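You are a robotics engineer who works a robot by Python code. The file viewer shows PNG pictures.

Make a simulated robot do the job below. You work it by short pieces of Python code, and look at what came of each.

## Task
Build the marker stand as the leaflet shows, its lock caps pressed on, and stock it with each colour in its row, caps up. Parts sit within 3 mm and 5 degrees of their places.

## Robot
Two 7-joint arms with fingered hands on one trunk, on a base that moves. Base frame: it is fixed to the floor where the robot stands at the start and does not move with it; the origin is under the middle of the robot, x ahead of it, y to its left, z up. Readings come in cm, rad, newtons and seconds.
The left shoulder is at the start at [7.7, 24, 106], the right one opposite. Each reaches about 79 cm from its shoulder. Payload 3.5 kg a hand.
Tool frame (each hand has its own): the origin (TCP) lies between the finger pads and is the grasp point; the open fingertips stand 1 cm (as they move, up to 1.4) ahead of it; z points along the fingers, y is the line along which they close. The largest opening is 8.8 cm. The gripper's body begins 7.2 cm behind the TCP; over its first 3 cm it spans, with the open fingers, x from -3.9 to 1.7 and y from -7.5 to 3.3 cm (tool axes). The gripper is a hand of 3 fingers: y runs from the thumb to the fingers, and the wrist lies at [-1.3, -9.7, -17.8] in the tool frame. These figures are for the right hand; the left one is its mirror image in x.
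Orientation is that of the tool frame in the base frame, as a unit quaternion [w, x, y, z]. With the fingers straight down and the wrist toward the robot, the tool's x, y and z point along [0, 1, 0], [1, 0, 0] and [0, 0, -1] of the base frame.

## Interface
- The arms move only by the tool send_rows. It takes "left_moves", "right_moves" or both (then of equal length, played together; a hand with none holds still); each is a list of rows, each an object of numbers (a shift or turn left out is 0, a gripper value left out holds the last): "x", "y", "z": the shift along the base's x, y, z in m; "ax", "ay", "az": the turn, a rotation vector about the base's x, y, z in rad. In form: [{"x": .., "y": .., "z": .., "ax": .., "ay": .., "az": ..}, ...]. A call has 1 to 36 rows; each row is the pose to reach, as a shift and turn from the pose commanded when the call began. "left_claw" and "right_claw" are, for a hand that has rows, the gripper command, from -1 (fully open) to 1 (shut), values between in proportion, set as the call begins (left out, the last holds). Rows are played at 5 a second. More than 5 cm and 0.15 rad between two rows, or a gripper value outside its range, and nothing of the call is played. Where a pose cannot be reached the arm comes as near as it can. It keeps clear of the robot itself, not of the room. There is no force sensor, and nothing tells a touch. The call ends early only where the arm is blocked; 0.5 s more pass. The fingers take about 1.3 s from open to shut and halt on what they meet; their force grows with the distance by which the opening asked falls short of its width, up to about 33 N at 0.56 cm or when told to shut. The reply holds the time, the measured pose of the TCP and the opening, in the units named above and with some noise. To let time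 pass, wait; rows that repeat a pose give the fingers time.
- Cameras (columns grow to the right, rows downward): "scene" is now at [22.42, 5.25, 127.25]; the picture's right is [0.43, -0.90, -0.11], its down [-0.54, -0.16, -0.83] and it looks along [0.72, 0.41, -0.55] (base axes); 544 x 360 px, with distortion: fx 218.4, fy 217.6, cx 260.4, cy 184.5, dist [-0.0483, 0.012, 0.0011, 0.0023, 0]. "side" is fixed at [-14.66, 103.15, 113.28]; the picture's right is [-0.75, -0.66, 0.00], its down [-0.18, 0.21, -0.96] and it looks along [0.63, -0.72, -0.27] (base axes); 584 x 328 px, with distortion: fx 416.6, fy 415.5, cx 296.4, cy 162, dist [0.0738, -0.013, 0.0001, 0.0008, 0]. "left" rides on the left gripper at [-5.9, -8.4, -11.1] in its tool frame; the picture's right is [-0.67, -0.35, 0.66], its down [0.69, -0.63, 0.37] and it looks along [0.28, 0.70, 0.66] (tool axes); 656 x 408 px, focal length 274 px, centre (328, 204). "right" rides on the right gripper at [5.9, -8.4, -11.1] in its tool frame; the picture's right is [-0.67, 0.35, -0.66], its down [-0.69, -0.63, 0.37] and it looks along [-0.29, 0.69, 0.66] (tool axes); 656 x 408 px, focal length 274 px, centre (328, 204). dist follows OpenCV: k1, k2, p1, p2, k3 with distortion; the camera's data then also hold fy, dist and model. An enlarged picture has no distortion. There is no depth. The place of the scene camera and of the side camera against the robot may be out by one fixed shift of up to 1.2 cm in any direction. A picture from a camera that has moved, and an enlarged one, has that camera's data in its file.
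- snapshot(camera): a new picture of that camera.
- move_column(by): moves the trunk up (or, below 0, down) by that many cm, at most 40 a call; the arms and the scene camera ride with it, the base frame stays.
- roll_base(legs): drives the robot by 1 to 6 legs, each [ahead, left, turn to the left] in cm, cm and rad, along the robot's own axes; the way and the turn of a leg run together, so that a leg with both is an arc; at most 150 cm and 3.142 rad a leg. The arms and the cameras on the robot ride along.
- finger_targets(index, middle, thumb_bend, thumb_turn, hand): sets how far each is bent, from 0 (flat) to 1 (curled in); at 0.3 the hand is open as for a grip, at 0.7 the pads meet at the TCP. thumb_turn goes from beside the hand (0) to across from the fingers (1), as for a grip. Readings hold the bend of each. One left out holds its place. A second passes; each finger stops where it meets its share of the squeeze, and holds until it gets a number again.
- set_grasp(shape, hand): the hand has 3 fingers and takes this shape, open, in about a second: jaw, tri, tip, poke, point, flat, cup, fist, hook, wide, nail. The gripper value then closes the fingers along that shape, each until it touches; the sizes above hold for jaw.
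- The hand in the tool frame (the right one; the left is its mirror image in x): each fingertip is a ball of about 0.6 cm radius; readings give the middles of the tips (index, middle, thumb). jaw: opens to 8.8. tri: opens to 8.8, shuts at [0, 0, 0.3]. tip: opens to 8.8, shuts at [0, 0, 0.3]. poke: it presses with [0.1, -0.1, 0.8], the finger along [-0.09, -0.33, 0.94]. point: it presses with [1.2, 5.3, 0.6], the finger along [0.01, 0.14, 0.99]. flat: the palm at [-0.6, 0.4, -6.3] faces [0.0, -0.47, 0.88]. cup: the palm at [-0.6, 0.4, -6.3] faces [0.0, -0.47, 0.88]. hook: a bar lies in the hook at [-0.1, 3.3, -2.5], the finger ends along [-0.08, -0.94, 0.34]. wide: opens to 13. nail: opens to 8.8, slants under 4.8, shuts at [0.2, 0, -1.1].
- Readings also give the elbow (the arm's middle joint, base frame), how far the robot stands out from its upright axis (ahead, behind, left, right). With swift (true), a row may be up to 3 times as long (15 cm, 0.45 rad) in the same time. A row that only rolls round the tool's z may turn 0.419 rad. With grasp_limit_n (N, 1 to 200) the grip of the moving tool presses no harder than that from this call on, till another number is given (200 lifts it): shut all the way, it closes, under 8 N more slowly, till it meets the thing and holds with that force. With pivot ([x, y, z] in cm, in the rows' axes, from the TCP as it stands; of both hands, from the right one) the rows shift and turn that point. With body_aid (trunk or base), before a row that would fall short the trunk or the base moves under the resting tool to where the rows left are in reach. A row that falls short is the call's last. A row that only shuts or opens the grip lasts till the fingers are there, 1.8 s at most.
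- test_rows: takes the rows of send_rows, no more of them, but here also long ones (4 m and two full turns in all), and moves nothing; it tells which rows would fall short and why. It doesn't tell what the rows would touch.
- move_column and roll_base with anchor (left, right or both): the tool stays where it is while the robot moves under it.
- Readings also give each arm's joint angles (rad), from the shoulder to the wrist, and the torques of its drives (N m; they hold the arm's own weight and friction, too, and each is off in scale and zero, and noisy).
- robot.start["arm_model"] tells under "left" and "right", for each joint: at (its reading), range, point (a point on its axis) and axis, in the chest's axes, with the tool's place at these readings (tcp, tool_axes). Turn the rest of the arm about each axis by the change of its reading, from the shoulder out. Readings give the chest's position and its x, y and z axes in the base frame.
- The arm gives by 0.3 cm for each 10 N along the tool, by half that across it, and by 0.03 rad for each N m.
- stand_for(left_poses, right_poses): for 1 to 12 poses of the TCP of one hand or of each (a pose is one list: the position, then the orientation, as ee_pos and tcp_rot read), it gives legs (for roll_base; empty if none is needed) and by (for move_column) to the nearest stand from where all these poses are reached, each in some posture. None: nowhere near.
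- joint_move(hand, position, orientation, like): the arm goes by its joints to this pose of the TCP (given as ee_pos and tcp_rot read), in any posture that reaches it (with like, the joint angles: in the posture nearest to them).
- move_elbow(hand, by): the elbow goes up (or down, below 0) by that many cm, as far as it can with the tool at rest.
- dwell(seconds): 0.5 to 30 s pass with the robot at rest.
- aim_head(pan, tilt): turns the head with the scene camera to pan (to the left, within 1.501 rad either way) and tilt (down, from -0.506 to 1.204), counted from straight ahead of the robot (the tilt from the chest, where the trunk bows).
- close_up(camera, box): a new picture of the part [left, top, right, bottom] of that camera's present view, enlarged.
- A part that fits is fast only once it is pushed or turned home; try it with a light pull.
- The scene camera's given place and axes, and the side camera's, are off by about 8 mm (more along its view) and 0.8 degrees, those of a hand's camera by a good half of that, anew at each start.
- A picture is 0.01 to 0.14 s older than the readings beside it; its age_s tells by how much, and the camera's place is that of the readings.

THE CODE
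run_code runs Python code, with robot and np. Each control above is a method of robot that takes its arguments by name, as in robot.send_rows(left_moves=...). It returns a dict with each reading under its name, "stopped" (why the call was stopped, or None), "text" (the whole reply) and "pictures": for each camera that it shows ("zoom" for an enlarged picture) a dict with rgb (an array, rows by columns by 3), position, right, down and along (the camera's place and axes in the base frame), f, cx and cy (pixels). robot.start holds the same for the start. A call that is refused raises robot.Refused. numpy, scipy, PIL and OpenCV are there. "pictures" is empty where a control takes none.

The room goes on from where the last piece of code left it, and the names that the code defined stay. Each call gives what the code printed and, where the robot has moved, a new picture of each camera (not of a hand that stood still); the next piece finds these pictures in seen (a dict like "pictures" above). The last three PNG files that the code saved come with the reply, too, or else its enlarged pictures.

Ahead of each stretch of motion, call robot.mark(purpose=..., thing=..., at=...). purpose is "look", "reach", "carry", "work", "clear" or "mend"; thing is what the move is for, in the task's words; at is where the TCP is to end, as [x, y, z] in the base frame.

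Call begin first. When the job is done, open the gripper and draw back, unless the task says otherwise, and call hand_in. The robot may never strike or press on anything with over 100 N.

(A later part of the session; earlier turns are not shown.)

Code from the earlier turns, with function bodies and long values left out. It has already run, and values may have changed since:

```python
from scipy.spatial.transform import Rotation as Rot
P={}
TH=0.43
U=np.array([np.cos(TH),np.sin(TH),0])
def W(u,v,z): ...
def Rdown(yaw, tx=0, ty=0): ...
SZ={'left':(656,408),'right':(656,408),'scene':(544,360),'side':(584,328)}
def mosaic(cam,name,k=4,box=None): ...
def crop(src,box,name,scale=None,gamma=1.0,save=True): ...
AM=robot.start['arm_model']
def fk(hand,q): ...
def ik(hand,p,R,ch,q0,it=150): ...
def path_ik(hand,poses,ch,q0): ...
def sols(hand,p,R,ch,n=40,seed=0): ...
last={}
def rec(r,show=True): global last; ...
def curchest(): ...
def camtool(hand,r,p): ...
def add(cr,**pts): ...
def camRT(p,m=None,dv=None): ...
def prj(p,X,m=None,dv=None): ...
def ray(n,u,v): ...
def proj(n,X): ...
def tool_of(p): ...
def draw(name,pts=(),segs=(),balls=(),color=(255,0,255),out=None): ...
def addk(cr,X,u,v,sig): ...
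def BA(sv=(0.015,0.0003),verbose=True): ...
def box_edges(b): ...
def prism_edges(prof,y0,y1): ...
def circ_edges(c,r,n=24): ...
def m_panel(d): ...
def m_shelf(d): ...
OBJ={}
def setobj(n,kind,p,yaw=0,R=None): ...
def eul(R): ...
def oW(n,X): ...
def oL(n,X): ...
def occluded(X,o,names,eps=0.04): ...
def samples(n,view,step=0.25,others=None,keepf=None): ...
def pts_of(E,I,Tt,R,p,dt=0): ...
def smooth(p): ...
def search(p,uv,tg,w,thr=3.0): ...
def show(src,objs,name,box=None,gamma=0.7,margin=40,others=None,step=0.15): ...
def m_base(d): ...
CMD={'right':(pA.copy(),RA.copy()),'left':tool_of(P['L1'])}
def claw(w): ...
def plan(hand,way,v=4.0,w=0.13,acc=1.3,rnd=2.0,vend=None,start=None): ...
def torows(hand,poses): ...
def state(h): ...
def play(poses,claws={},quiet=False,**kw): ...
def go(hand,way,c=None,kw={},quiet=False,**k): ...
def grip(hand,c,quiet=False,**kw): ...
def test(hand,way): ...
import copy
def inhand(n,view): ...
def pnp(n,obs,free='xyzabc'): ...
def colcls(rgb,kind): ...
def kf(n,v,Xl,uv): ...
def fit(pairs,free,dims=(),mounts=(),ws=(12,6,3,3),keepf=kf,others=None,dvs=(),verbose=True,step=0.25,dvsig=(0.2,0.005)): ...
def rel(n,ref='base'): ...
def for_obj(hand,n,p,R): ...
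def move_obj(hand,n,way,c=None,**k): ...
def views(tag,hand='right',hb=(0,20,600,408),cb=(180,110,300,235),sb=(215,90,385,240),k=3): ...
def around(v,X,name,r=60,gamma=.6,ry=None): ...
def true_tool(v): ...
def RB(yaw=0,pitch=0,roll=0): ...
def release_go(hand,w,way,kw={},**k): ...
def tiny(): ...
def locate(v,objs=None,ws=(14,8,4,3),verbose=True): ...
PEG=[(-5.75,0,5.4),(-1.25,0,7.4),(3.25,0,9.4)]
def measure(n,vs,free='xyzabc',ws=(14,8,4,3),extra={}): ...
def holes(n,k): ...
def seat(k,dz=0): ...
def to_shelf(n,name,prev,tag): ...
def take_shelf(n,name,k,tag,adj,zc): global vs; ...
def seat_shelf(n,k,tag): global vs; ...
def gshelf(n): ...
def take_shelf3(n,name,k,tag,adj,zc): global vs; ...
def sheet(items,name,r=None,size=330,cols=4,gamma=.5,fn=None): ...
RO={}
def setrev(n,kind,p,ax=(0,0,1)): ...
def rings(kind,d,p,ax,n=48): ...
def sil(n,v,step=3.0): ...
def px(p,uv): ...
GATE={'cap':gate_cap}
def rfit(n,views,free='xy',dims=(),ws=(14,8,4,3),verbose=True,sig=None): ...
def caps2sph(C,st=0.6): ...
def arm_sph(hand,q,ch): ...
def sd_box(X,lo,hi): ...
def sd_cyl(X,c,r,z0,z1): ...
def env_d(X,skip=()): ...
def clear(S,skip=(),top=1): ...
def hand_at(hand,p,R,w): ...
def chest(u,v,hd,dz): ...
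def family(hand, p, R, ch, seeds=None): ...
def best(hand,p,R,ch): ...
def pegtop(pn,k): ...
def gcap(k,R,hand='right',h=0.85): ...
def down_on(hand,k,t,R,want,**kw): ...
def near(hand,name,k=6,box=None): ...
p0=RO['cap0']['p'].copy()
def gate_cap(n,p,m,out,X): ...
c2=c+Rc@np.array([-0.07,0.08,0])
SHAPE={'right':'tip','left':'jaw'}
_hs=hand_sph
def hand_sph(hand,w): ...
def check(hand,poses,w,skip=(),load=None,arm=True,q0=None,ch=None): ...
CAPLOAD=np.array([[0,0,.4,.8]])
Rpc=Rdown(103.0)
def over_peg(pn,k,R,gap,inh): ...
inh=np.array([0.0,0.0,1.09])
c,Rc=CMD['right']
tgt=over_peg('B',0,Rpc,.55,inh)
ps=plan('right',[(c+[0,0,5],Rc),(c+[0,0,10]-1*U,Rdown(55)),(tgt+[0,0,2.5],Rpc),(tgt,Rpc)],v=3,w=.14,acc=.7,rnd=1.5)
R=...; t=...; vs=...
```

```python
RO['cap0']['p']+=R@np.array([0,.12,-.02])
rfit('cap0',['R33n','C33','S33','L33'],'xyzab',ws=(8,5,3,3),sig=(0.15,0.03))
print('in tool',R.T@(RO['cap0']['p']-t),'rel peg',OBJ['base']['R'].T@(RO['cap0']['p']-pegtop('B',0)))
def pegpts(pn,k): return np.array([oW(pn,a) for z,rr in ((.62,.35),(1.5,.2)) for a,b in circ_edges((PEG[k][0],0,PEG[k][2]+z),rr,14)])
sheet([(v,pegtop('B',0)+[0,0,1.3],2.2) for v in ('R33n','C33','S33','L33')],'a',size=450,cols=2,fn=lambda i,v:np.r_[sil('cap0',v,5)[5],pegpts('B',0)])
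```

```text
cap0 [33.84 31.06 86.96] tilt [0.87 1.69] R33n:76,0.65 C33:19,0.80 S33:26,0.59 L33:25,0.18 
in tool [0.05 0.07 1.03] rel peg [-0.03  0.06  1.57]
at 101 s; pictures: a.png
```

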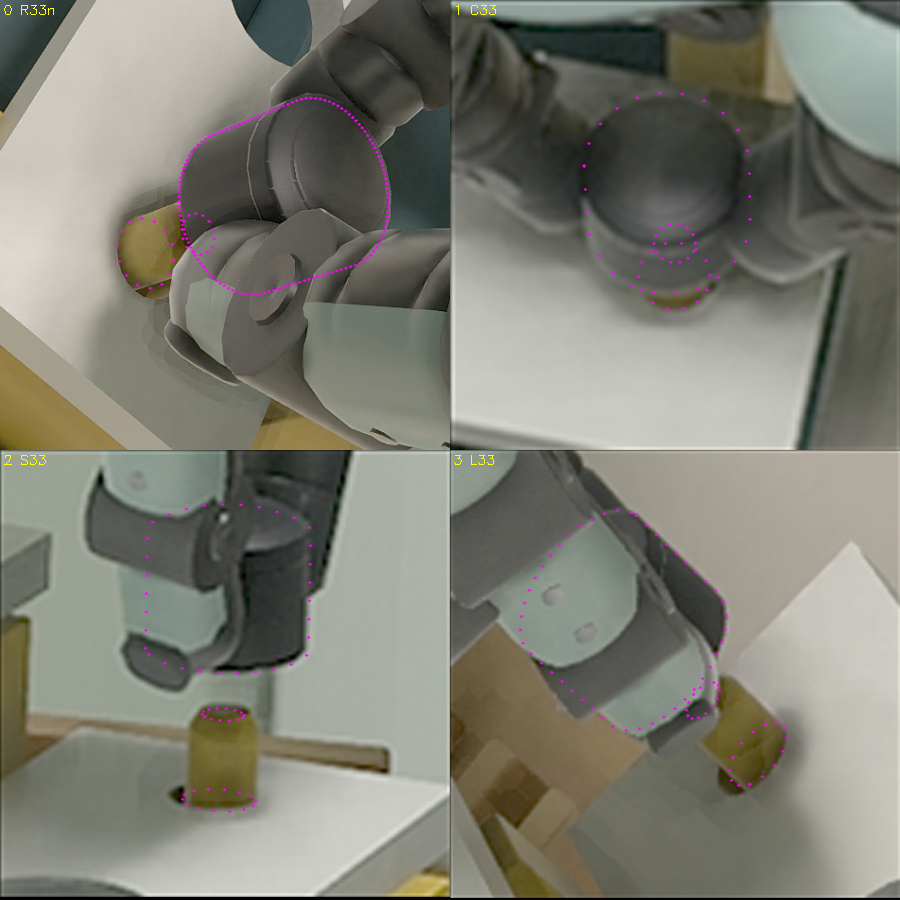

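```python
c,Rc=CMD['right']; d=pegtop('B',0)-RO['cap0']['p']-0.02*OBJ['base']['R'][:,1]
robot.mark(purpose='carry',thing='lock cap',at=(c+d).tolist())
go('right',[(c+[d[0],d[1],-.4],Rc),(c+d+[0,0,-.05],Rc)],v=0.4,acc=0.4,rnd=0.1)
def capviews(tag,pn,k,hand='right',other=True):
    global vs
    X=pegtop(pn,k); vs=[]
    n=hand[0].upper()+tag; mosaic(hand,n,3,[100,60,480,408] if hand=='right' else [176,60,556,408]); vs.append(n)
    for cam,pre,hw in (('scene','C',(55,50)),('side','S',(72,54))):
        q=robot.snapshot(camera=cam)['pictures'][cam]; Y=oW('base',[0,0,8])*.5+X*.5-q['position']; u=np.array([Y@q['right'],Y@q['down']])/(Y@q['along'])*q['f']+[q['cx'],q['cy']]
        w_,h_=SZ[cam]; mosaic(cam,pre+tag,6,[int(max(0,u[0]-hw[0])),int(max(0,u[1]-hw[1])),int(min(w_,u[0]+hw[0])),int(min(h_,u[1]+hw[1]))]); vs.append(pre+tag)
    near(hand,n+'n',box=[255,200,364,320] if hand=='right' else [292,200,401,320])
    if other:
        oh='left' if hand=='right' else 'right'; q=robot.snapshot(camera=oh)['pictures'][oh]; Y=X-q['position']; u=np.array([Y@q['right'],Y@q['down']])/(Y@q['along'])*q['f']+[q['cx'],q['cy']]
        if Y@q['along']>0 and 20<u[0]<636 and 20<u[1]<388:
            mosaic(oh,oh[0].upper()+tag,6,[int(max(0,u[0]-54)),int(max(0,u[1]-64)),int(min(656,u[0]+54)),int(min(408,u[1]+64))]); vs.append(oh[0].upper()+tag)
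    fit([(m,v) for m in OBJ for v in vs],{},dvs=[v for v in vs if v[0]!='S'],ws=(14,8,4,3),dvsig=(0.15,0.002),step=.35,verbose=False); P[n+'n']['dv']=P[n]['dv']
    vs=[n+'n']+vs[1:]
    t,R=true_tool(n); print('true-cmd',t-CMD[hand][0]); return t,R
def capfit(k,pn,j,t,R,guess,free='xyzab',ws=(12,8,5,3,3)):
    setrev(k,'cap',guess); rfit(k,vs,free,ws=ws,sig=(0.2,0.03))
    print('in tool',R.T@(RO[k]['p']-t),'rel peg',OBJ['base']['R'].T@(RO[k]['p']-pegtop(pn,j)))
    sheet([(v,pegtop(pn,j)+[0,0,1.0],2.2) for v in vs],'a',size=330,cols=4,fn=lambda i,v:np.r_[sil(k,v,5)[5],pegpts(pn,j)[:14]])
t,R=capviews('34','B',0); capfit('cap0','B',0,t,R,t+R@np.array([.05,.07,1.0]))
sheet([(v,pegtop('B',0)+[0,0,1.0],2.2) for v in vs],'b',size=450,cols=2)
```

```text
right t=102.2 tcp [33.86 30.92 86.53] cmd [33.93 30.95 86.28] rot err [ 0.11  0.01 -0.03] grip 0.87 tips [[-0.01, 1.06, 0.39], [-0.76, -0.2, -4.77], [0.09, -1.18, 0.3]] q [ 0.51  0.56 -0.95  1.97  1.19 -1.27  0.13] elbow [ 30.1  -21.28 102.4 ]
true-cmd [-0.04 -0.02  0.25]
cap0 [33.81 31.02 85.45] tilt [-0.59 -2.19] R34n:88,0.50 C34:20,0.22 S34:21,0.47 L34:23,0.44 
in tool [0.05 0.11 1.08] rel peg [-0.06  0.03  0.07]
at 102 s; pictures: scene, right, side, a.png, b.png
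```

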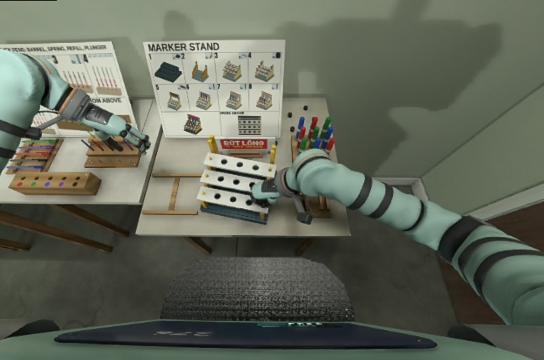

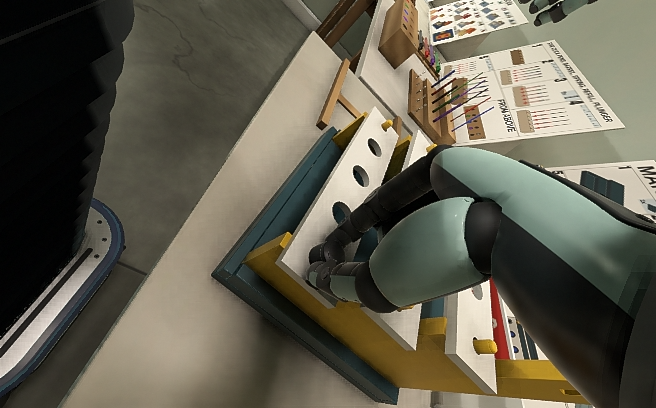

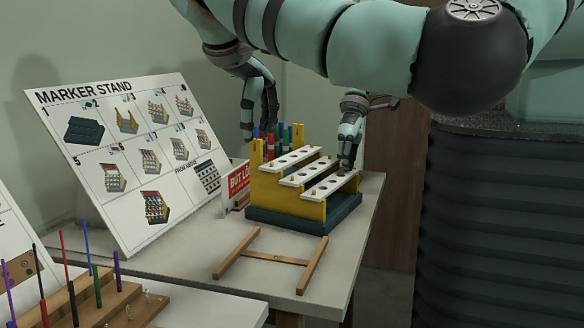

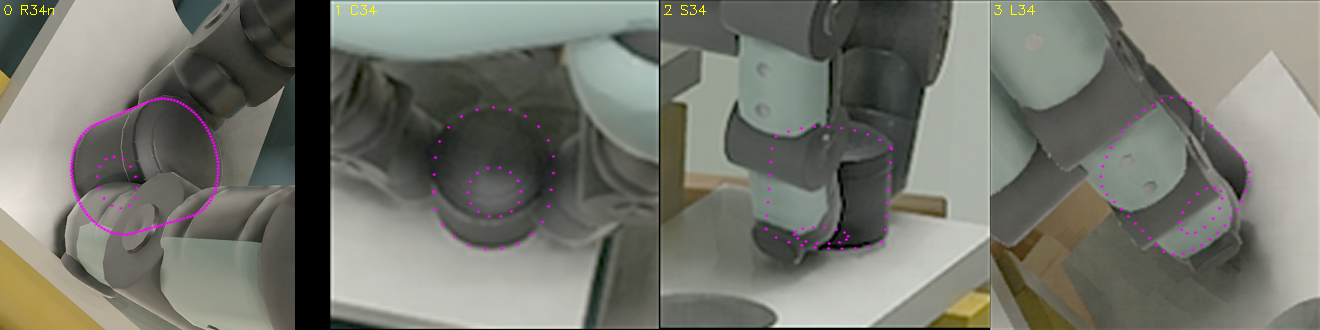

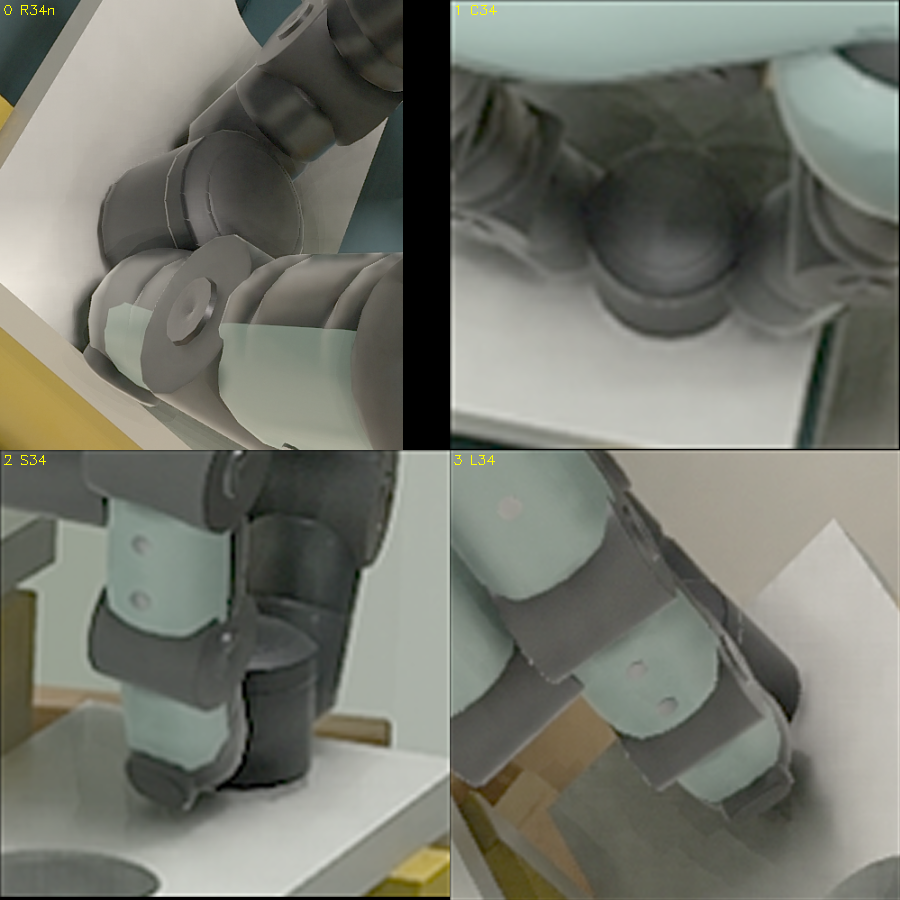

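```python
c,Rc=CMD['right']; c_on=c.copy()
robot.mark(purpose='work',thing='lock cap',at=(c-[0,0,.2]).tolist())
play({'right':[(c-[0,0,.1],Rc),(c-[0,0,.2],Rc)]}); tq1=last['right_joint torques']
t,R=capviews('35','B',0); capfit('cap0','B',0,t,R,t+R@np.array([.05,.07,1.0]))
sheet([(v,pegtop('B',0)+[0,0,1.0],2.2) for v in vs],'b',size=330,cols=4)
play({'right':[(c+[0,0,.15],Rc),(c+[0,0,.45],Rc)]}); print(tq1,last['right_joint torques'])
t,R=capviews('36','B',0); capfit('cap0','B',0,t,R,t+R@np.array([.05,.07,1.1]))
sheet([(v,pegtop('B',0)+[0,0,1.0],2.2) for v in vs],'c',size=330,cols=4)
```

```text
right t=102.6 tcp [33.88 30.89 86.52] cmd [33.93 30.95 86.08] rot err [ 0.23  0.03 -0.03] grip 0.88 tips [[-0.01, 1.06, 0.39], [-0.76, -0.2, -4.77], [0.09, -1.18, 0.3]] q [ 0.51  0.56 -0.95  1.97  1.19 -1.26  0.13] elbow [ 29.94 -21.43 102.71]
true-cmd [-0.04 -0.04  0.45]
cap0 [33.82 31.02 85.44] tilt [-1.78 -2.75] R35n:90,0.59 C35:20,0.25 S35:19,0.72 L35:24,0.80 
in tool [0.04 0.13 1.09] rel peg [-0.06  0.03  0.06]
right t=103.3 tcp [33.83 30.95 86.6 ] cmd [33.93 30.95 86.73] rot err [-0.01  0.11 -0.03] grip 0.87 tips [[-0.01, 1.06, 0.39], [-0.76, -0.2, -4.77], [0.09, -1.18, 0.3]] q [ 0.52  0.56 -0.95  1.97  1.2  -1.27  0.14] elbow [ 30.06 -21.33 102.75]
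[4.11, 3.06, 0.51, 1.62, -0.27, -0.64, 0.02] [7.83, 0.77, 3.63, 5.33, -0.02, 0.33, 0.2]
true-cmd [ 0.05 -0.07 -0.04]
cap0 [33.88 31.   85.6 ] tilt [-0.63 -0.97] R36n:70,0.62 C36:16,0.23 S36:20,1.00 L36:23,0.56 
in tool [0.05 0.14 1.09] rel peg [-0.   -0.02  0.22]
at 103 s; pictures: scene, side, b.png, a.png, c.png
```

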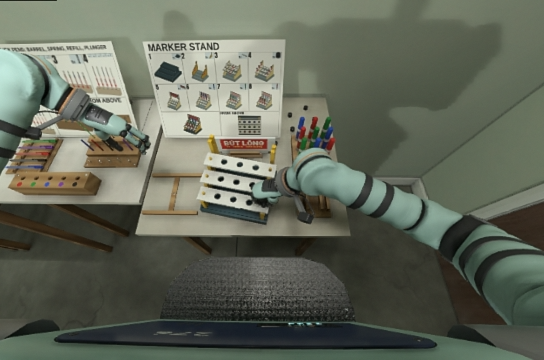

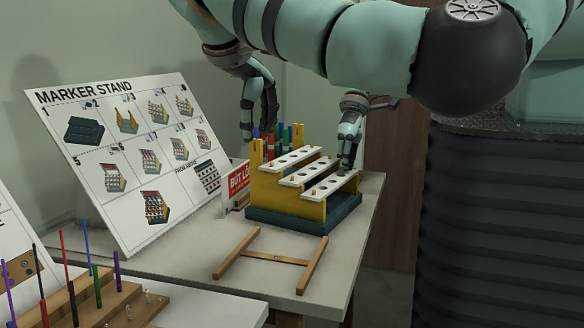

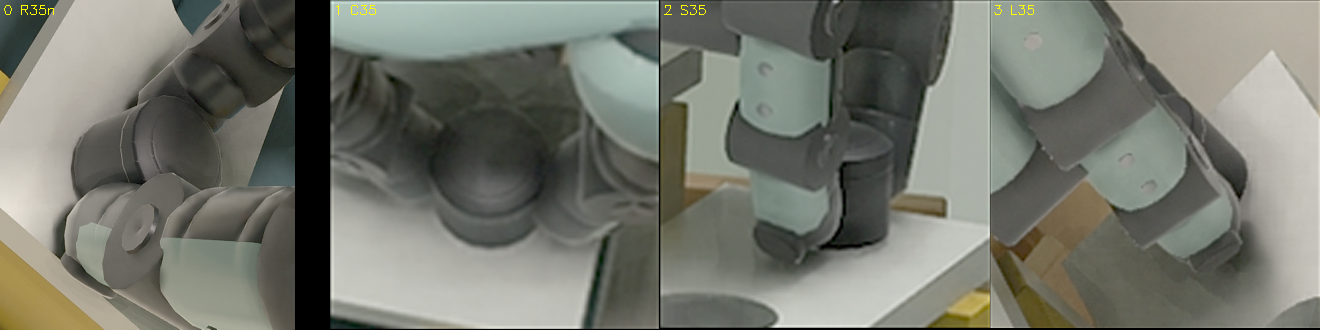

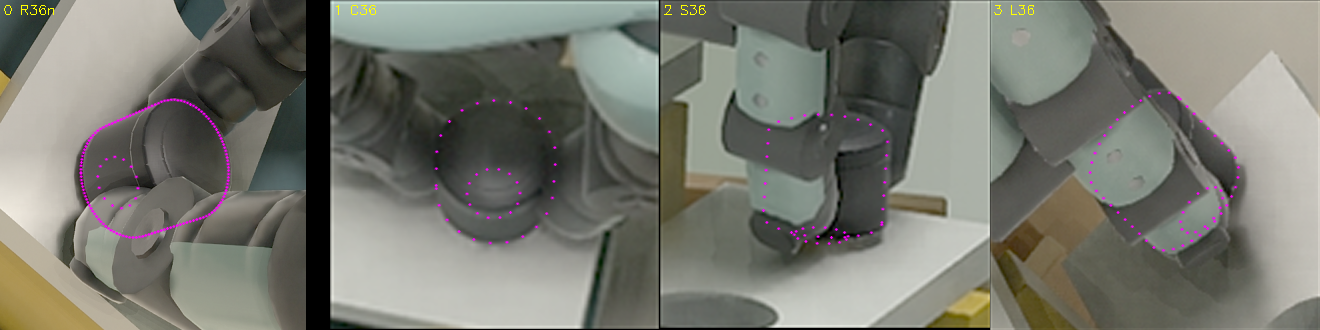

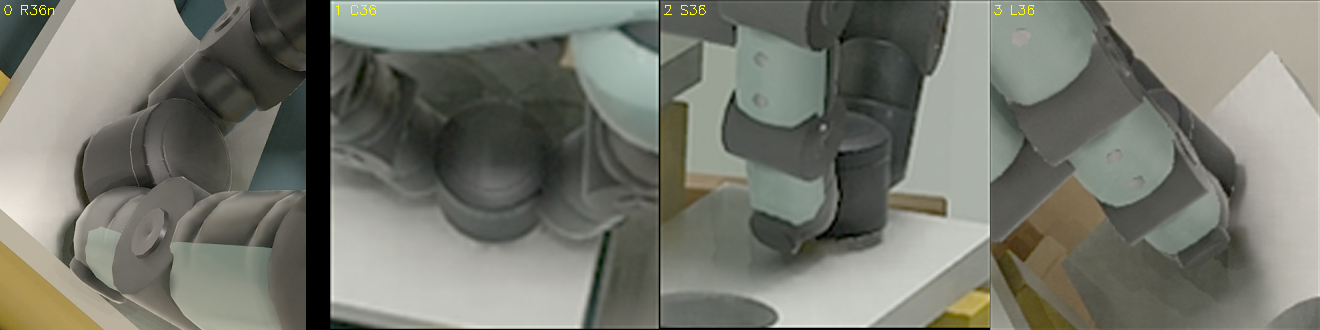

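```python
c,Rc=CMD['right']; X=pegtop('B',0)
robot.mark(purpose='work',thing='lock cap',at=(X+[0,0,2.2]).tolist())
release_go('right',2.3,[(np.r_[c[:2]+(Rc@[0,.08,0])[:2],X[2]+2.85],Rc)],v=1,acc=.6)
grip('right',1.0,grasp_limit_n=12)
t,R=capviews('37','B',0); capfit('cap0','B',0,t,R,X)
print([OBJ['base']['R'].T@(t+R@np.array(x)-X) for x in last['right_fingertips']])
sheet([(v,X+[0,0,1.3],2.4) for v in vs],'b',size=450,cols=2)
```

```text
right t=105.5 tcp [34.   30.97 88.35] cmd [33.91 31.02 88.23] rot err [-0.01  0.11 -0.03] grip 2.04 tips [[0.01, 1.75, 0.39], [-0.75, -0.29, -3.91], [0.01, -1.81, 0.29]] q [ 0.55  0.57 -0.94  2.01  1.22 -1.31  0.19] elbow [ 30.56 -21.74 103.21]
right t=106.8 tcp [33.99 30.97 88.33] cmd [33.91 31.02 88.23] rot err [-0.01  0.11 -0.03] grip 0.0 tips [[0.15, 0.23, 0.32], [-0.69, -0.27, -4.06], [-0.01, -0.5, 0.25]] q [ 0.55  0.57 -0.94  2.01  1.22 -1.31  0.18] elbow [ 30.56 -21.74 103.21]
true-cmd [ 0.09 -0.06  0.06]
cap0 [33.85 30.97 85.46] tilt [-0.    0.11] R37n:124,0.27 C37:26,0.26 S37:51,0.92 L37:67,0.20 
in tool [0.13 0.05 2.83] rel peg [-0.04 -0.04  0.08]
[array([-0.05,  0.15,  2.59]), array([ 0.8 , -0.34,  6.97]), array([ 0.11, -0.58,  2.66])]
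at 107 s; pictures: scene, right, side, a.png, b.png
```

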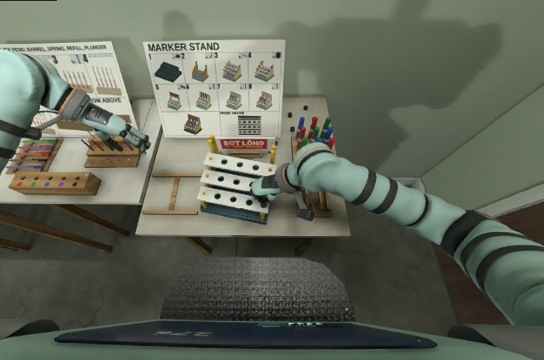

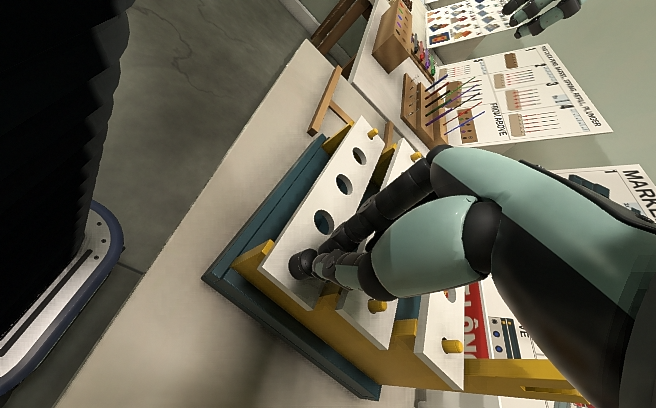

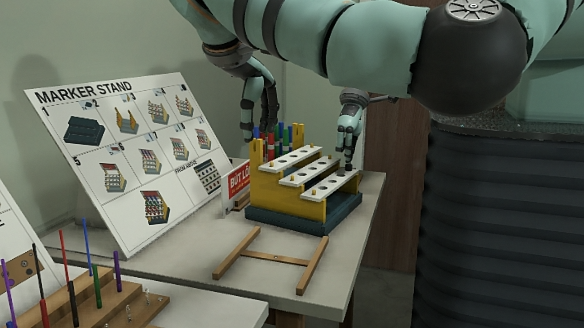

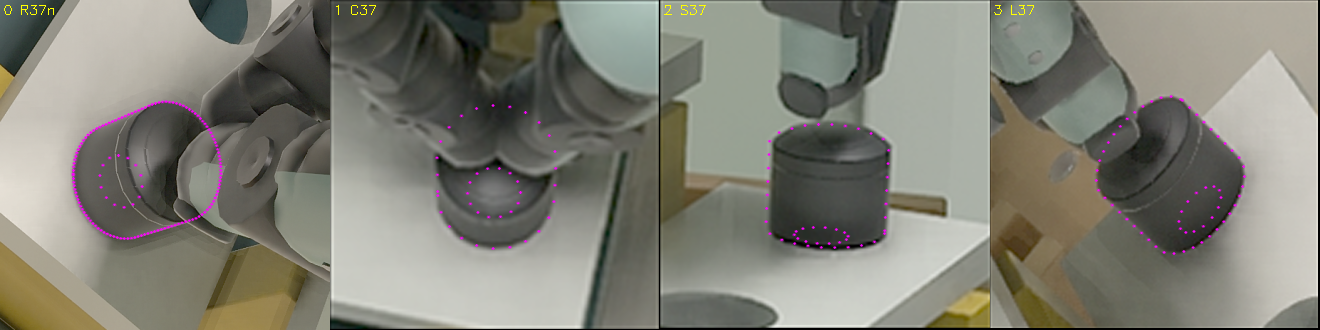

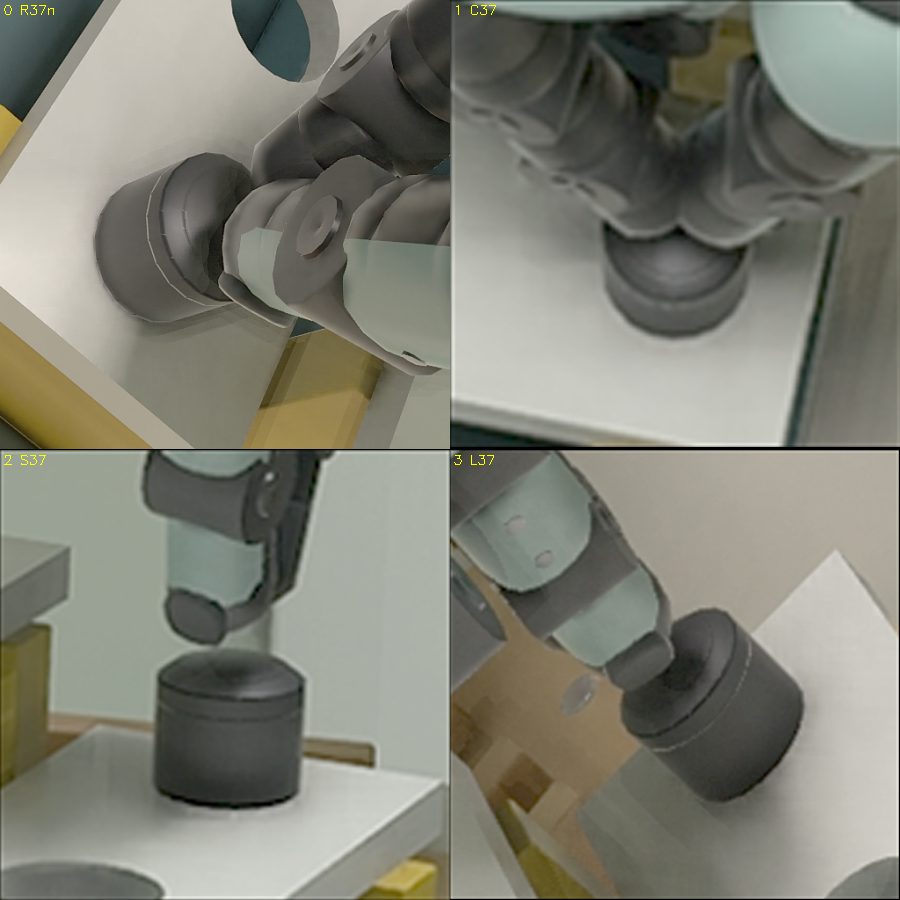

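```python
c,Rc=CMD['right']; c_up=c+0.17*OBJ['base']['R'][:,1]-0.05*OBJ['base']['R'][:,0]; q0=np.array(last['right_joint torques'])
play({'right':[(c_up-[0,0,z],Rc) for z in (.3,.6,.85,1.1,1.25)]})
def force(hand,tq0):
    q=np.array(last[hand+'_joint angles']); x,Rx,pts,axs=fk(hand,q); J=(curchest()[1]@np.cross(axs,x-pts).T)/100
    return np.linalg.lstsq(J.T,np.array(last[hand+'_joint torques'])-tq0,rcond=None)[0]
print('force',force('right',q0))
t,R=capviews('38','B',0); capfit('cap0','B',0,t,R,X)
print([OBJ['base']['R'].T@(t+R@np.array(x)-X) for x in last['right_fingertips']])
sheet([(v,X+[0,0,1.3],2.4) for v in vs],'b',size=450,cols=2)
```

```text
right t=108.3 tcp [33.7  31.25 87.64] cmd [33.82 31.18 86.98] rot err [ 0.09  0.24 -0.03] grip 0.0 tips [[0.32, -0.38, 0.05], [-0.65, -0.34, -4.49], [-0.38, -0.61, 0.18]] q [ 0.54  0.56 -0.95  1.98  1.21 -1.29  0.17] elbow [ 30.44 -21.4  102.95]
force [  0.02   1.84 -17.94]
true-cmd [ 0.12 -0.08  0.65]
cap0 [33.85 31.05 85.46] tilt [-0.26  0.89] R38n:109,0.37 C38:24,0.71 S38:46,0.78 L38:73,0.37 
in tool [ 0.09 -0.03  2.18] rel peg [-0.02  0.05  0.08]
[array([-0.24, -0.31,  2.21]), array([ 0.74, -0.27,  6.74]), array([ 0.46, -0.53,  2.07])]
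at 108 s; pictures: scene, right, side, a.png, b.png
```

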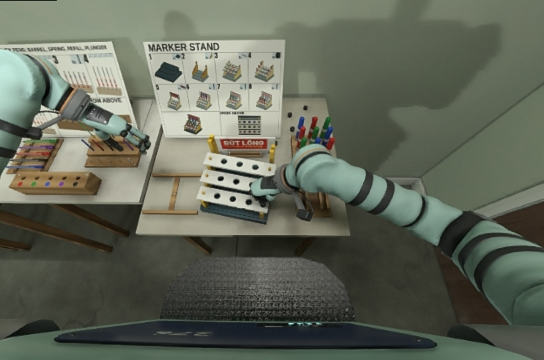

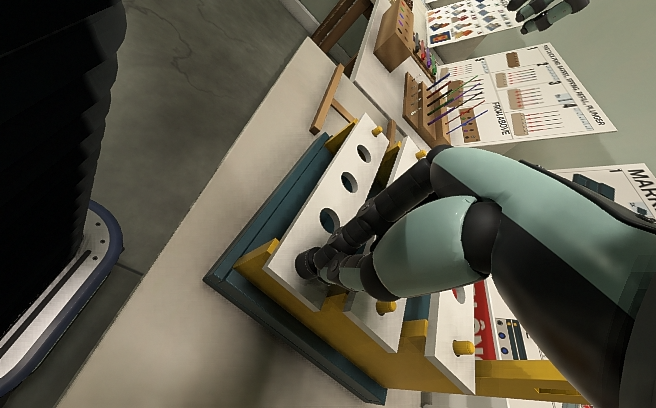

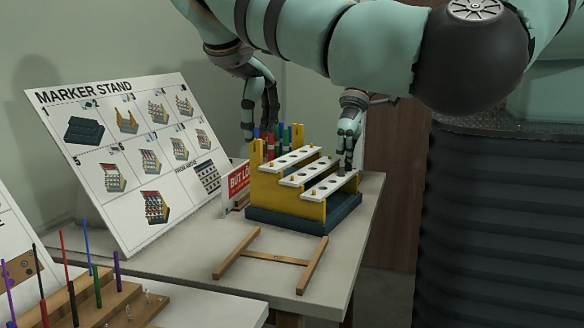

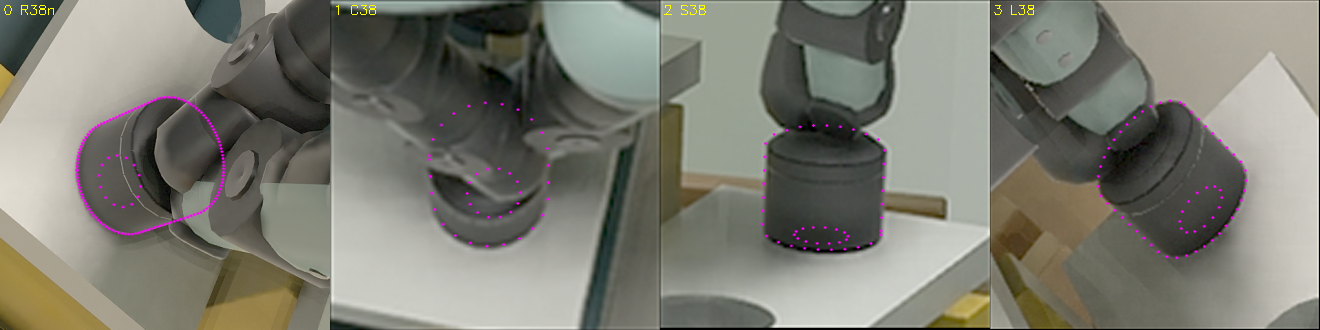

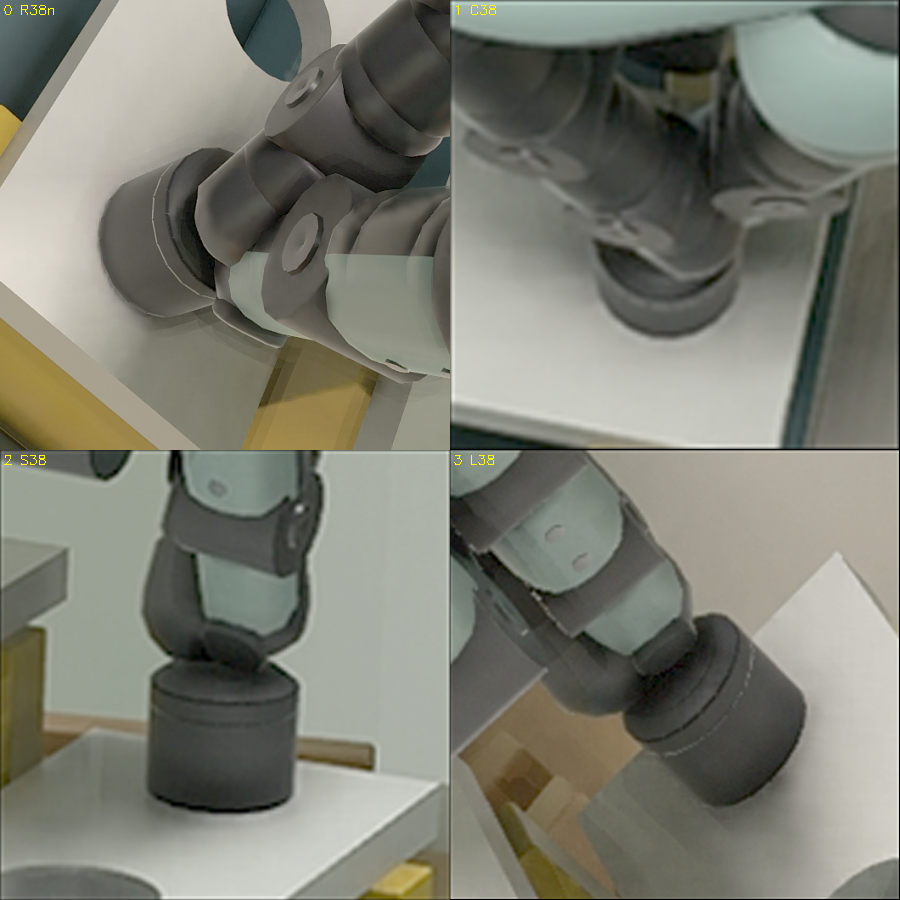

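```python
c,Rc=CMD['right']
robot.mark(purpose='work',thing='lock cap',at=(X+[0,0,1.3]).tolist())
play({'right':[(c+[0,0,.6],Rc),(c+[0,0,1.1],Rc)]},quiet=True)
g=np.r_[(X-Rc@np.array([0.06,0.05,0]))[:2]-[.07,-.06],X[2]+1.15]
release_go('right',2.5,[(g+[0,0,.9],Rc),(g,Rc)],v=.7,acc=.5,rnd=.2)
t,R=capviews('39','B',0); capfit('cap0','B',0,t,R,X)
sheet([(v,X+[0,0,1.0],2.4) for v in vs],'b',size=330,cols=4)
```

```text
right t=111.6 tcp [33.78 31.08 86.49] cmd [33.88 31.04 86.53] rot err [-0.01  0.11 -0.03] grip 2.49 tips [[0.0, 1.77, 0.33], [-0.71, -0.32, -3.85], [0.05, -1.91, 0.29]] q [ 0.51  0.55 -0.95  1.97  1.19 -1.27  0.13] elbow [ 29.94 -21.37 102.49]
true-cmd [ 0.04 -0.14 -0.05]
cap0 [33.86 31.05 85.42] tilt [ 0.28 -1.31] R39n:108,0.45 C39:27,0.74 S39:24,0.47 L39:37,0.24 
in tool [0.02 0.16 1.07] rel peg [-0.01  0.04  0.03]
at 112 s; pictures: scene, right, side, a.png, b.png
```

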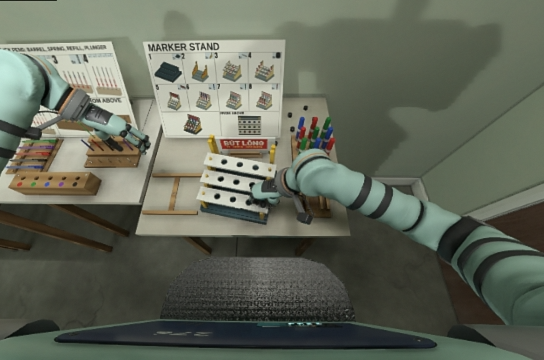

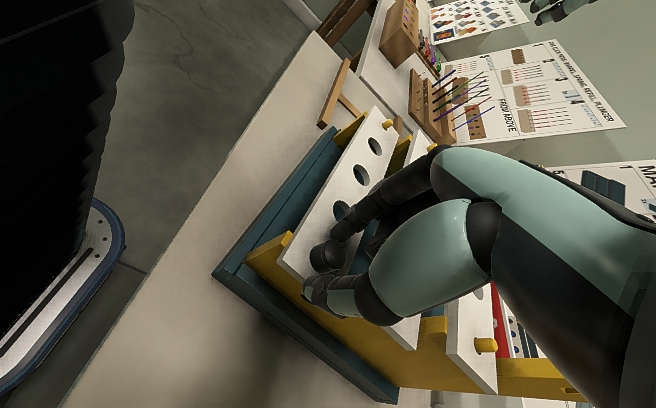

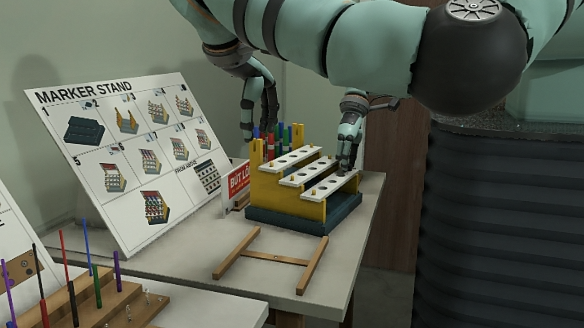

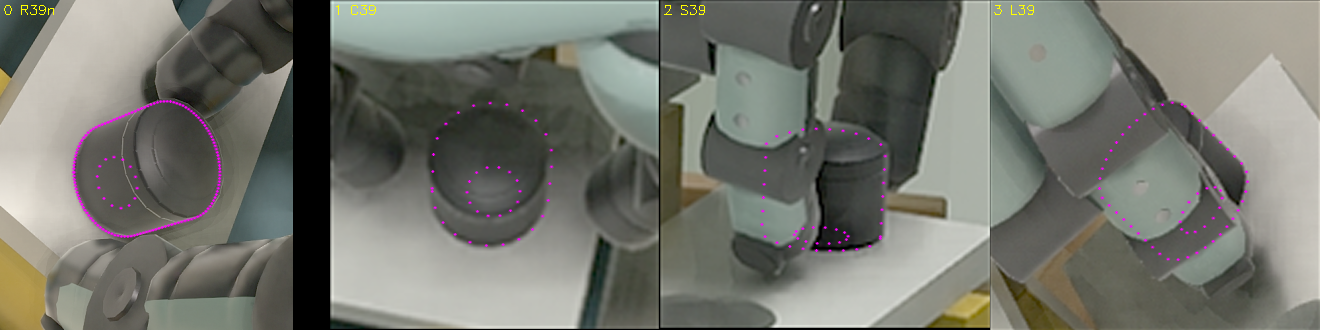

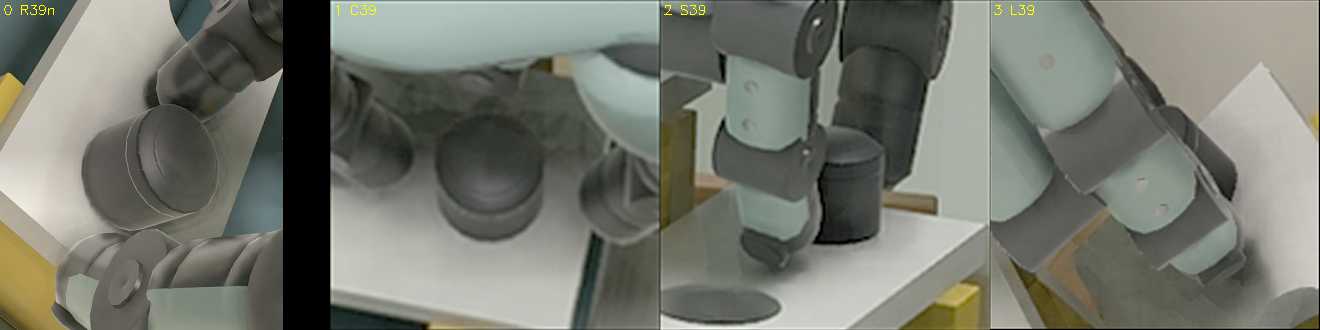

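```python
c,Rc=CMD['right']; c2=c+Rc@np.array([0,.13,0])+[0,0,.08]
play({'right':[(c2,Rc)]*2},{'right':1.0},grasp_limit_n=2)
play({'right':[(c2+[0,0,.25],Rc),(c2+[0,0,.5],Rc)]})
t,R=capviews('40','B',0); capfit('cap0','B',0,t,R,X+[0,0,.2])
sheet([(v,X+[0,0,1.0],2.4) for v in vs],'b',size=450,cols=2)
sv=copy.deepcopy(OBJ); fit([(m,v) for m in ('B','s1') for v in ('R40','C40','S40','L40')],{'B':'xyzabc','s1':'xyzabc'},ws=(8,4,3)); print(rel('B'),rel('s1')); OBJ.update(sv)
```

```text
right t=112.5 tcp [33.83 31.2  86.62] cmd [33.85 31.16 86.61] rot err [-0.01  0.11 -0.03] grip 0.72 tips [[0.06, 1.16, 0.37], [-0.71, -0.32, -3.85], [0.05, -1.42, 0.33]] q [ 0.51  0.55 -0.95  1.97  1.19 -1.28  0.14] elbow [ 29.92 -21.38 102.57]
right t=113.3 tcp [33.91 31.13 87.04] cmd [33.85 31.16 87.11] rot err [-0.11 -0.01 -0.03] grip 1.03 tips [[0.07, 1.11, 0.44], [-0.73, -0.38, -4.32], [-0.04, -1.33, 0.29]] q [ 0.52  0.55 -0.95  1.97  1.2  -1.29  0.15] elbow [ 30.49 -21.39 102.87]
true-cmd [ 0.04 -0.11 -0.28]
cap0 [33.89 31.03 85.72] tilt [ 1.23 -0.94] R40n:94,0.42 C40:27,1.78 S40:18,1.80 L40:26,0.14 
in tool [ 0.01 -0.03  1.11] rel peg [0.01 0.01 0.33]
B/R40:78,0.25 B/C40:166,0.52 B/S40:129,0.53 B/L40:53,1.57 s1/R40:226,0.72 s1/C40:283,0.65 s1/S40:199,1.32 s1/L40:226,0.41
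B [39.4  32.3  79.33] yaw,pitch,roll [12.84  1.45 -0.32]
s1 [31.98 39.4  85.52] yaw,pitch,roll [13.11  1.8  -0.37]

(array([-0.02, -8.51,  1.35]), array([-0.18,  1.45, -0.32])) (array([-5.65,  0.08,  7.54]), array([ 0.09,  1.8 , -0.37]))
at 113 s; pictures: scene, right, side, a.png, b.png
```

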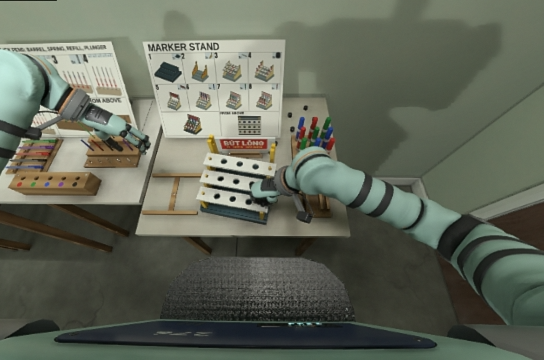

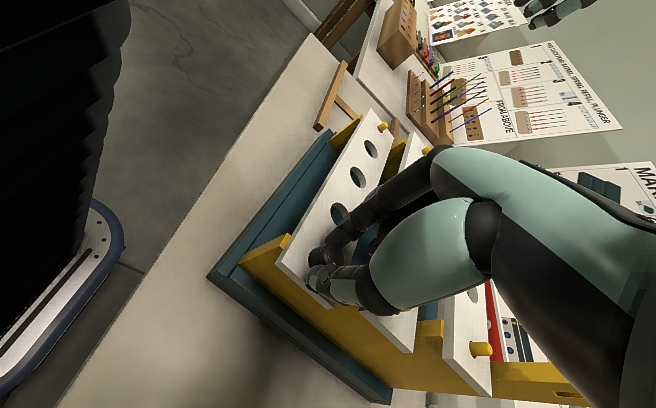

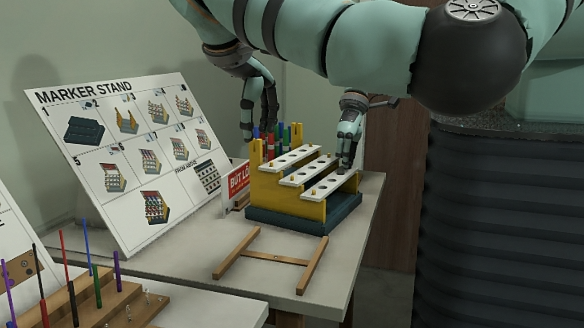

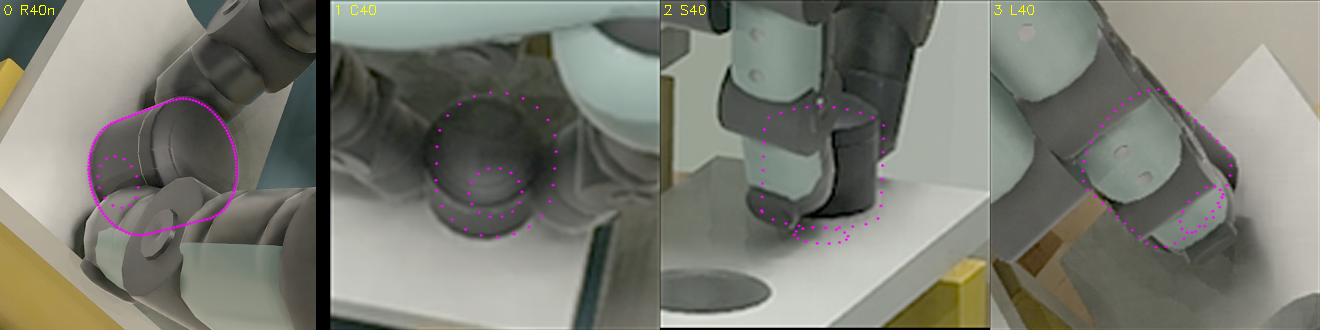

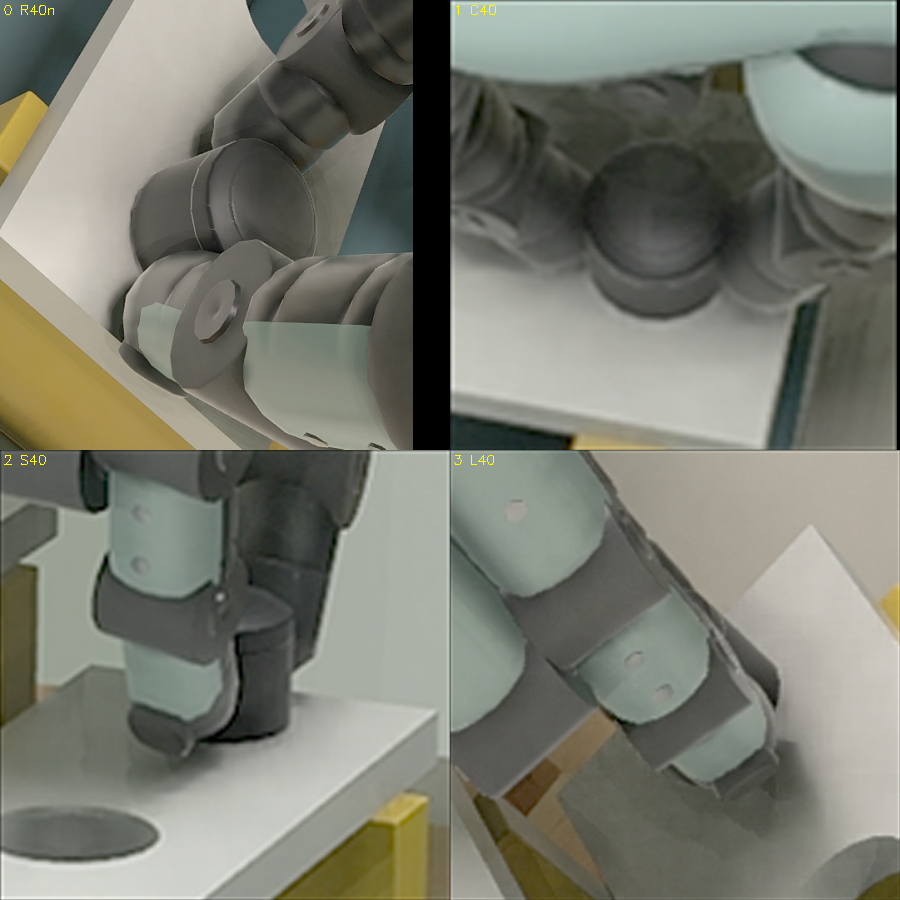

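```python
c,Rc=CMD['right']
play({'right':[(c-[0,0,.3],Rc),(c-[0,0,.62],Rc)]},quiet=True)
c,Rc=CMD['right']
robot.mark(purpose='clear',thing='lock cap',at=W(52,2,108).tolist())
release_go('right',2.7,[(c+[0,0,5],Rc),(W(52,2,108),Rc)],v=4,acc=1.0)
vs=views('41','right',hb=(0,20,480,408),cb=(130,110,330,235),sb=(190,90,385,300)); mosaic('left','L41',6,[300,60,440,260]); vs.append('L41')
measure('s1',vs,ws=(14,8,4,3),extra={m:'xyzabc' for m in ('A','B','s2','s3')}); print(rel('A'),rel('B')); holes('s1',0)
setrev('cap0','cap',pegtop('B',0)); rfit('cap0',vs,'xyzab',ws=(8,4,3),sig=(.2,.03)); print(OBJ['base']['R'].T@(RO['cap0']['p']-pegtop('B',0)))
SHAPE['left']='tip'
ch=chest(17.5,8,TH,7)
for hand,k,yas in [('right','cap1',(95,100,105,110,115,120)),('right','cap2',(10,20,65,75,85)),('right','cap3',(15,30,45,60,75)),('right','cap4',(55,65,75,85)),('left','cap5',(-110,-100,-90,-80))]:
    for ya in yas:
        R=Rdown(24.65+ya); g=RO[k]['p']+[0,0,1.15]; cl=min(clear(hand_at(hand,g+[0,0,z],R,2.6),[k])+(z,) for z in (0,1,2,3,4,6,8,10,12,14)); b=best(hand,g,R,ch)
        print(k,ya,cl,None if b is None else f'margin {b[1]:.2f} clear {b[2]} q4 {b[3][3]:.2f}')
SHAPE['left']='jaw'; tiny()
```

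```text
right t=117.8 tcp [ 46.48  23.53 108.07] cmd [ 46.43  23.5  108.  ] rot err [-0.01  0.11 -0.03] grip 2.64 tips [[-0.05, 2.09, 0.27], [-0.72, -0.25, -3.99], [-0.02, -1.97, 0.31]] q [ 0.87  1.   -0.62  2.04  2.02 -1.52  0.13] elbow [ 35.11 -30.14 117.36]
base/R41:126,0.70 base/C41:216,0.33 base/S41:273,0.76 base/L41:279,0.42 A/R41:120,0.42 A/C41:142,0.46 A/S41:139,0.37 A/L41:76,0.50 B/R41:133,0.44 B/C41:143,0.28 B/S41:131,0.47 B/L41:50,0.18 s1/R41:248,0.31 s1/C41:255,0.23 s1/S41:241,0.11 s1/L41:254,0.24 s2/R41:315,0.39 s2/C41:264,0.23 s2/S41:258,0.11 s2/L41:264,0.27 s3/R41:257,0.32 s3/C41:265,0.13 s3/S41:261,0.10 s3/L41:122,0.22
s1 [31.97 39.37 85.42] yaw,pitch,roll [13.   -0.17  0.05]
A [35.65 48.85 79.4 ] yaw,pitch,roll [12.78 -0.12 -0.28]
B [39.46 32.35 79.38] yaw,pitch,roll [12.72 -0.05 -0.4 ]
s2 [36.34 40.34 87.43] yaw,pitch,roll [12.72 -0.24  0.03]
s3 [40.72 41.33 89.43] yaw,pitch,roll [12.77 -0.17  0.06]
R41 dv [-0.08  0.02 -0.03] [-0.03 -0.04 -0.08]; C41 dv [0.14 0.07 0.04] [-0.02  0.14 -0.04]; L41 dv [-0.02 -0.13 -0.08] [ 0.09 -0.   -0.05]; 
s1 (array([-5.66,  0.06,  7.44]), array([-0.02, -0.17,  0.05]))
(array([0.06, 8.46, 1.42]), array([-0.24, -0.12, -0.28])) (array([ 0.05, -8.47,  1.4 ]), array([-0.3 , -0.05, -0.4 ]))
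A hole - peg [0.04 0.04 0.64]
B hole - peg [ 0.04 -0.04  0.64]
cap0 [33.83 31.1  85.48] tilt [-0.48  0.85] R41:52,0.17 C41:43,0.28 S41:53,0.23 L41:76,0.28 
[-0.01 -0.02  0.08]
cap1 95 (-1.22, 'mG3', 0) margin 0.53 clear (4.29, 'mG3') q4 0.76
cap1 100 (-0.25, 'mG3', 0) margin 0.60 clear (4.21, 'mG3') q4 0.64
cap1 105 (0.62, 'leaflet', 3) margin 0.47 clear (4.38, 'mG3') q4 0.50
cap1 110 (0.58, 'leaflet', 3) margin 0.16 clear (4.67, 'mG3') q4 0.19
cap1 115 (0.56, 'leaflet', 2) None
cap1 120 (0.57, 'leaflet', 2) None
cap2 10 (2.1, 'leaflet', 10) margin 0.65 clear (1.79, 'mB1') q4 0.98
cap2 20 (1.9, 'leaflet', 14) margin 0.75 clear (2.28, 'mR2') q4 0.97
cap2 65 (0.53, 'leaflet', 14) margin 0.35 clear (4.82, 'mG3') q4 0.38
cap2 75 (0.22, 'leaflet', 14) None
cap2 85 (0.1, 'leaflet', 14) None
cap3 15 (2.55, 'cap4', 0) margin 0.75 clear (3.82, 'mG3') q4 0.78
cap3 30 (2.52, 'cap4', 0) margin 0.64 clear (5.58, 'mG3') q4 0.68
cap3 45 (2.78, 'cap4', 0) margin 0.33 clear (6.44, 'mG3') q4 0.36
cap3 60 (3.27, 'cap4', 0) None
cap3 75 (3.9, 'cap4', 0) None
cap4 55 (0.96, 'mG3', 0) margin 0.87 clear (6.83, 'mG3') q4 1.00
cap4 65 (2.89, 'mG3', 0) margin 0.83 clear (8.3, 'mG3') q4 0.86
cap4 75 (3.6, 'cap3', 0) margin 0.64 clear (8.88, 'mG3') q4 0.67
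cap4 85 (3.93, 'cap3', 0) margin 0.28 clear (8.33, 'mG3') q4 0.32
cap5 -110 (1.48, 'leaflet', 0) margin 0.28 clear (1.06, 'leaflet') q4 1.06
cap5 -100 (1.78, 'leaflet', 0) margin 0.29 clear (2.4, 'leaflet') q4 1.18
cap5 -90 (2.04, 'sign', 0) margin 0.49 clear (3.64, 'leaflet') q4 1.29
cap5 -80 (1.56, 'sign', 0) margin 0.59 clear (4.47, 'A') q4 1.39
at 118 s; pictures: scene, right, side, z.png
```

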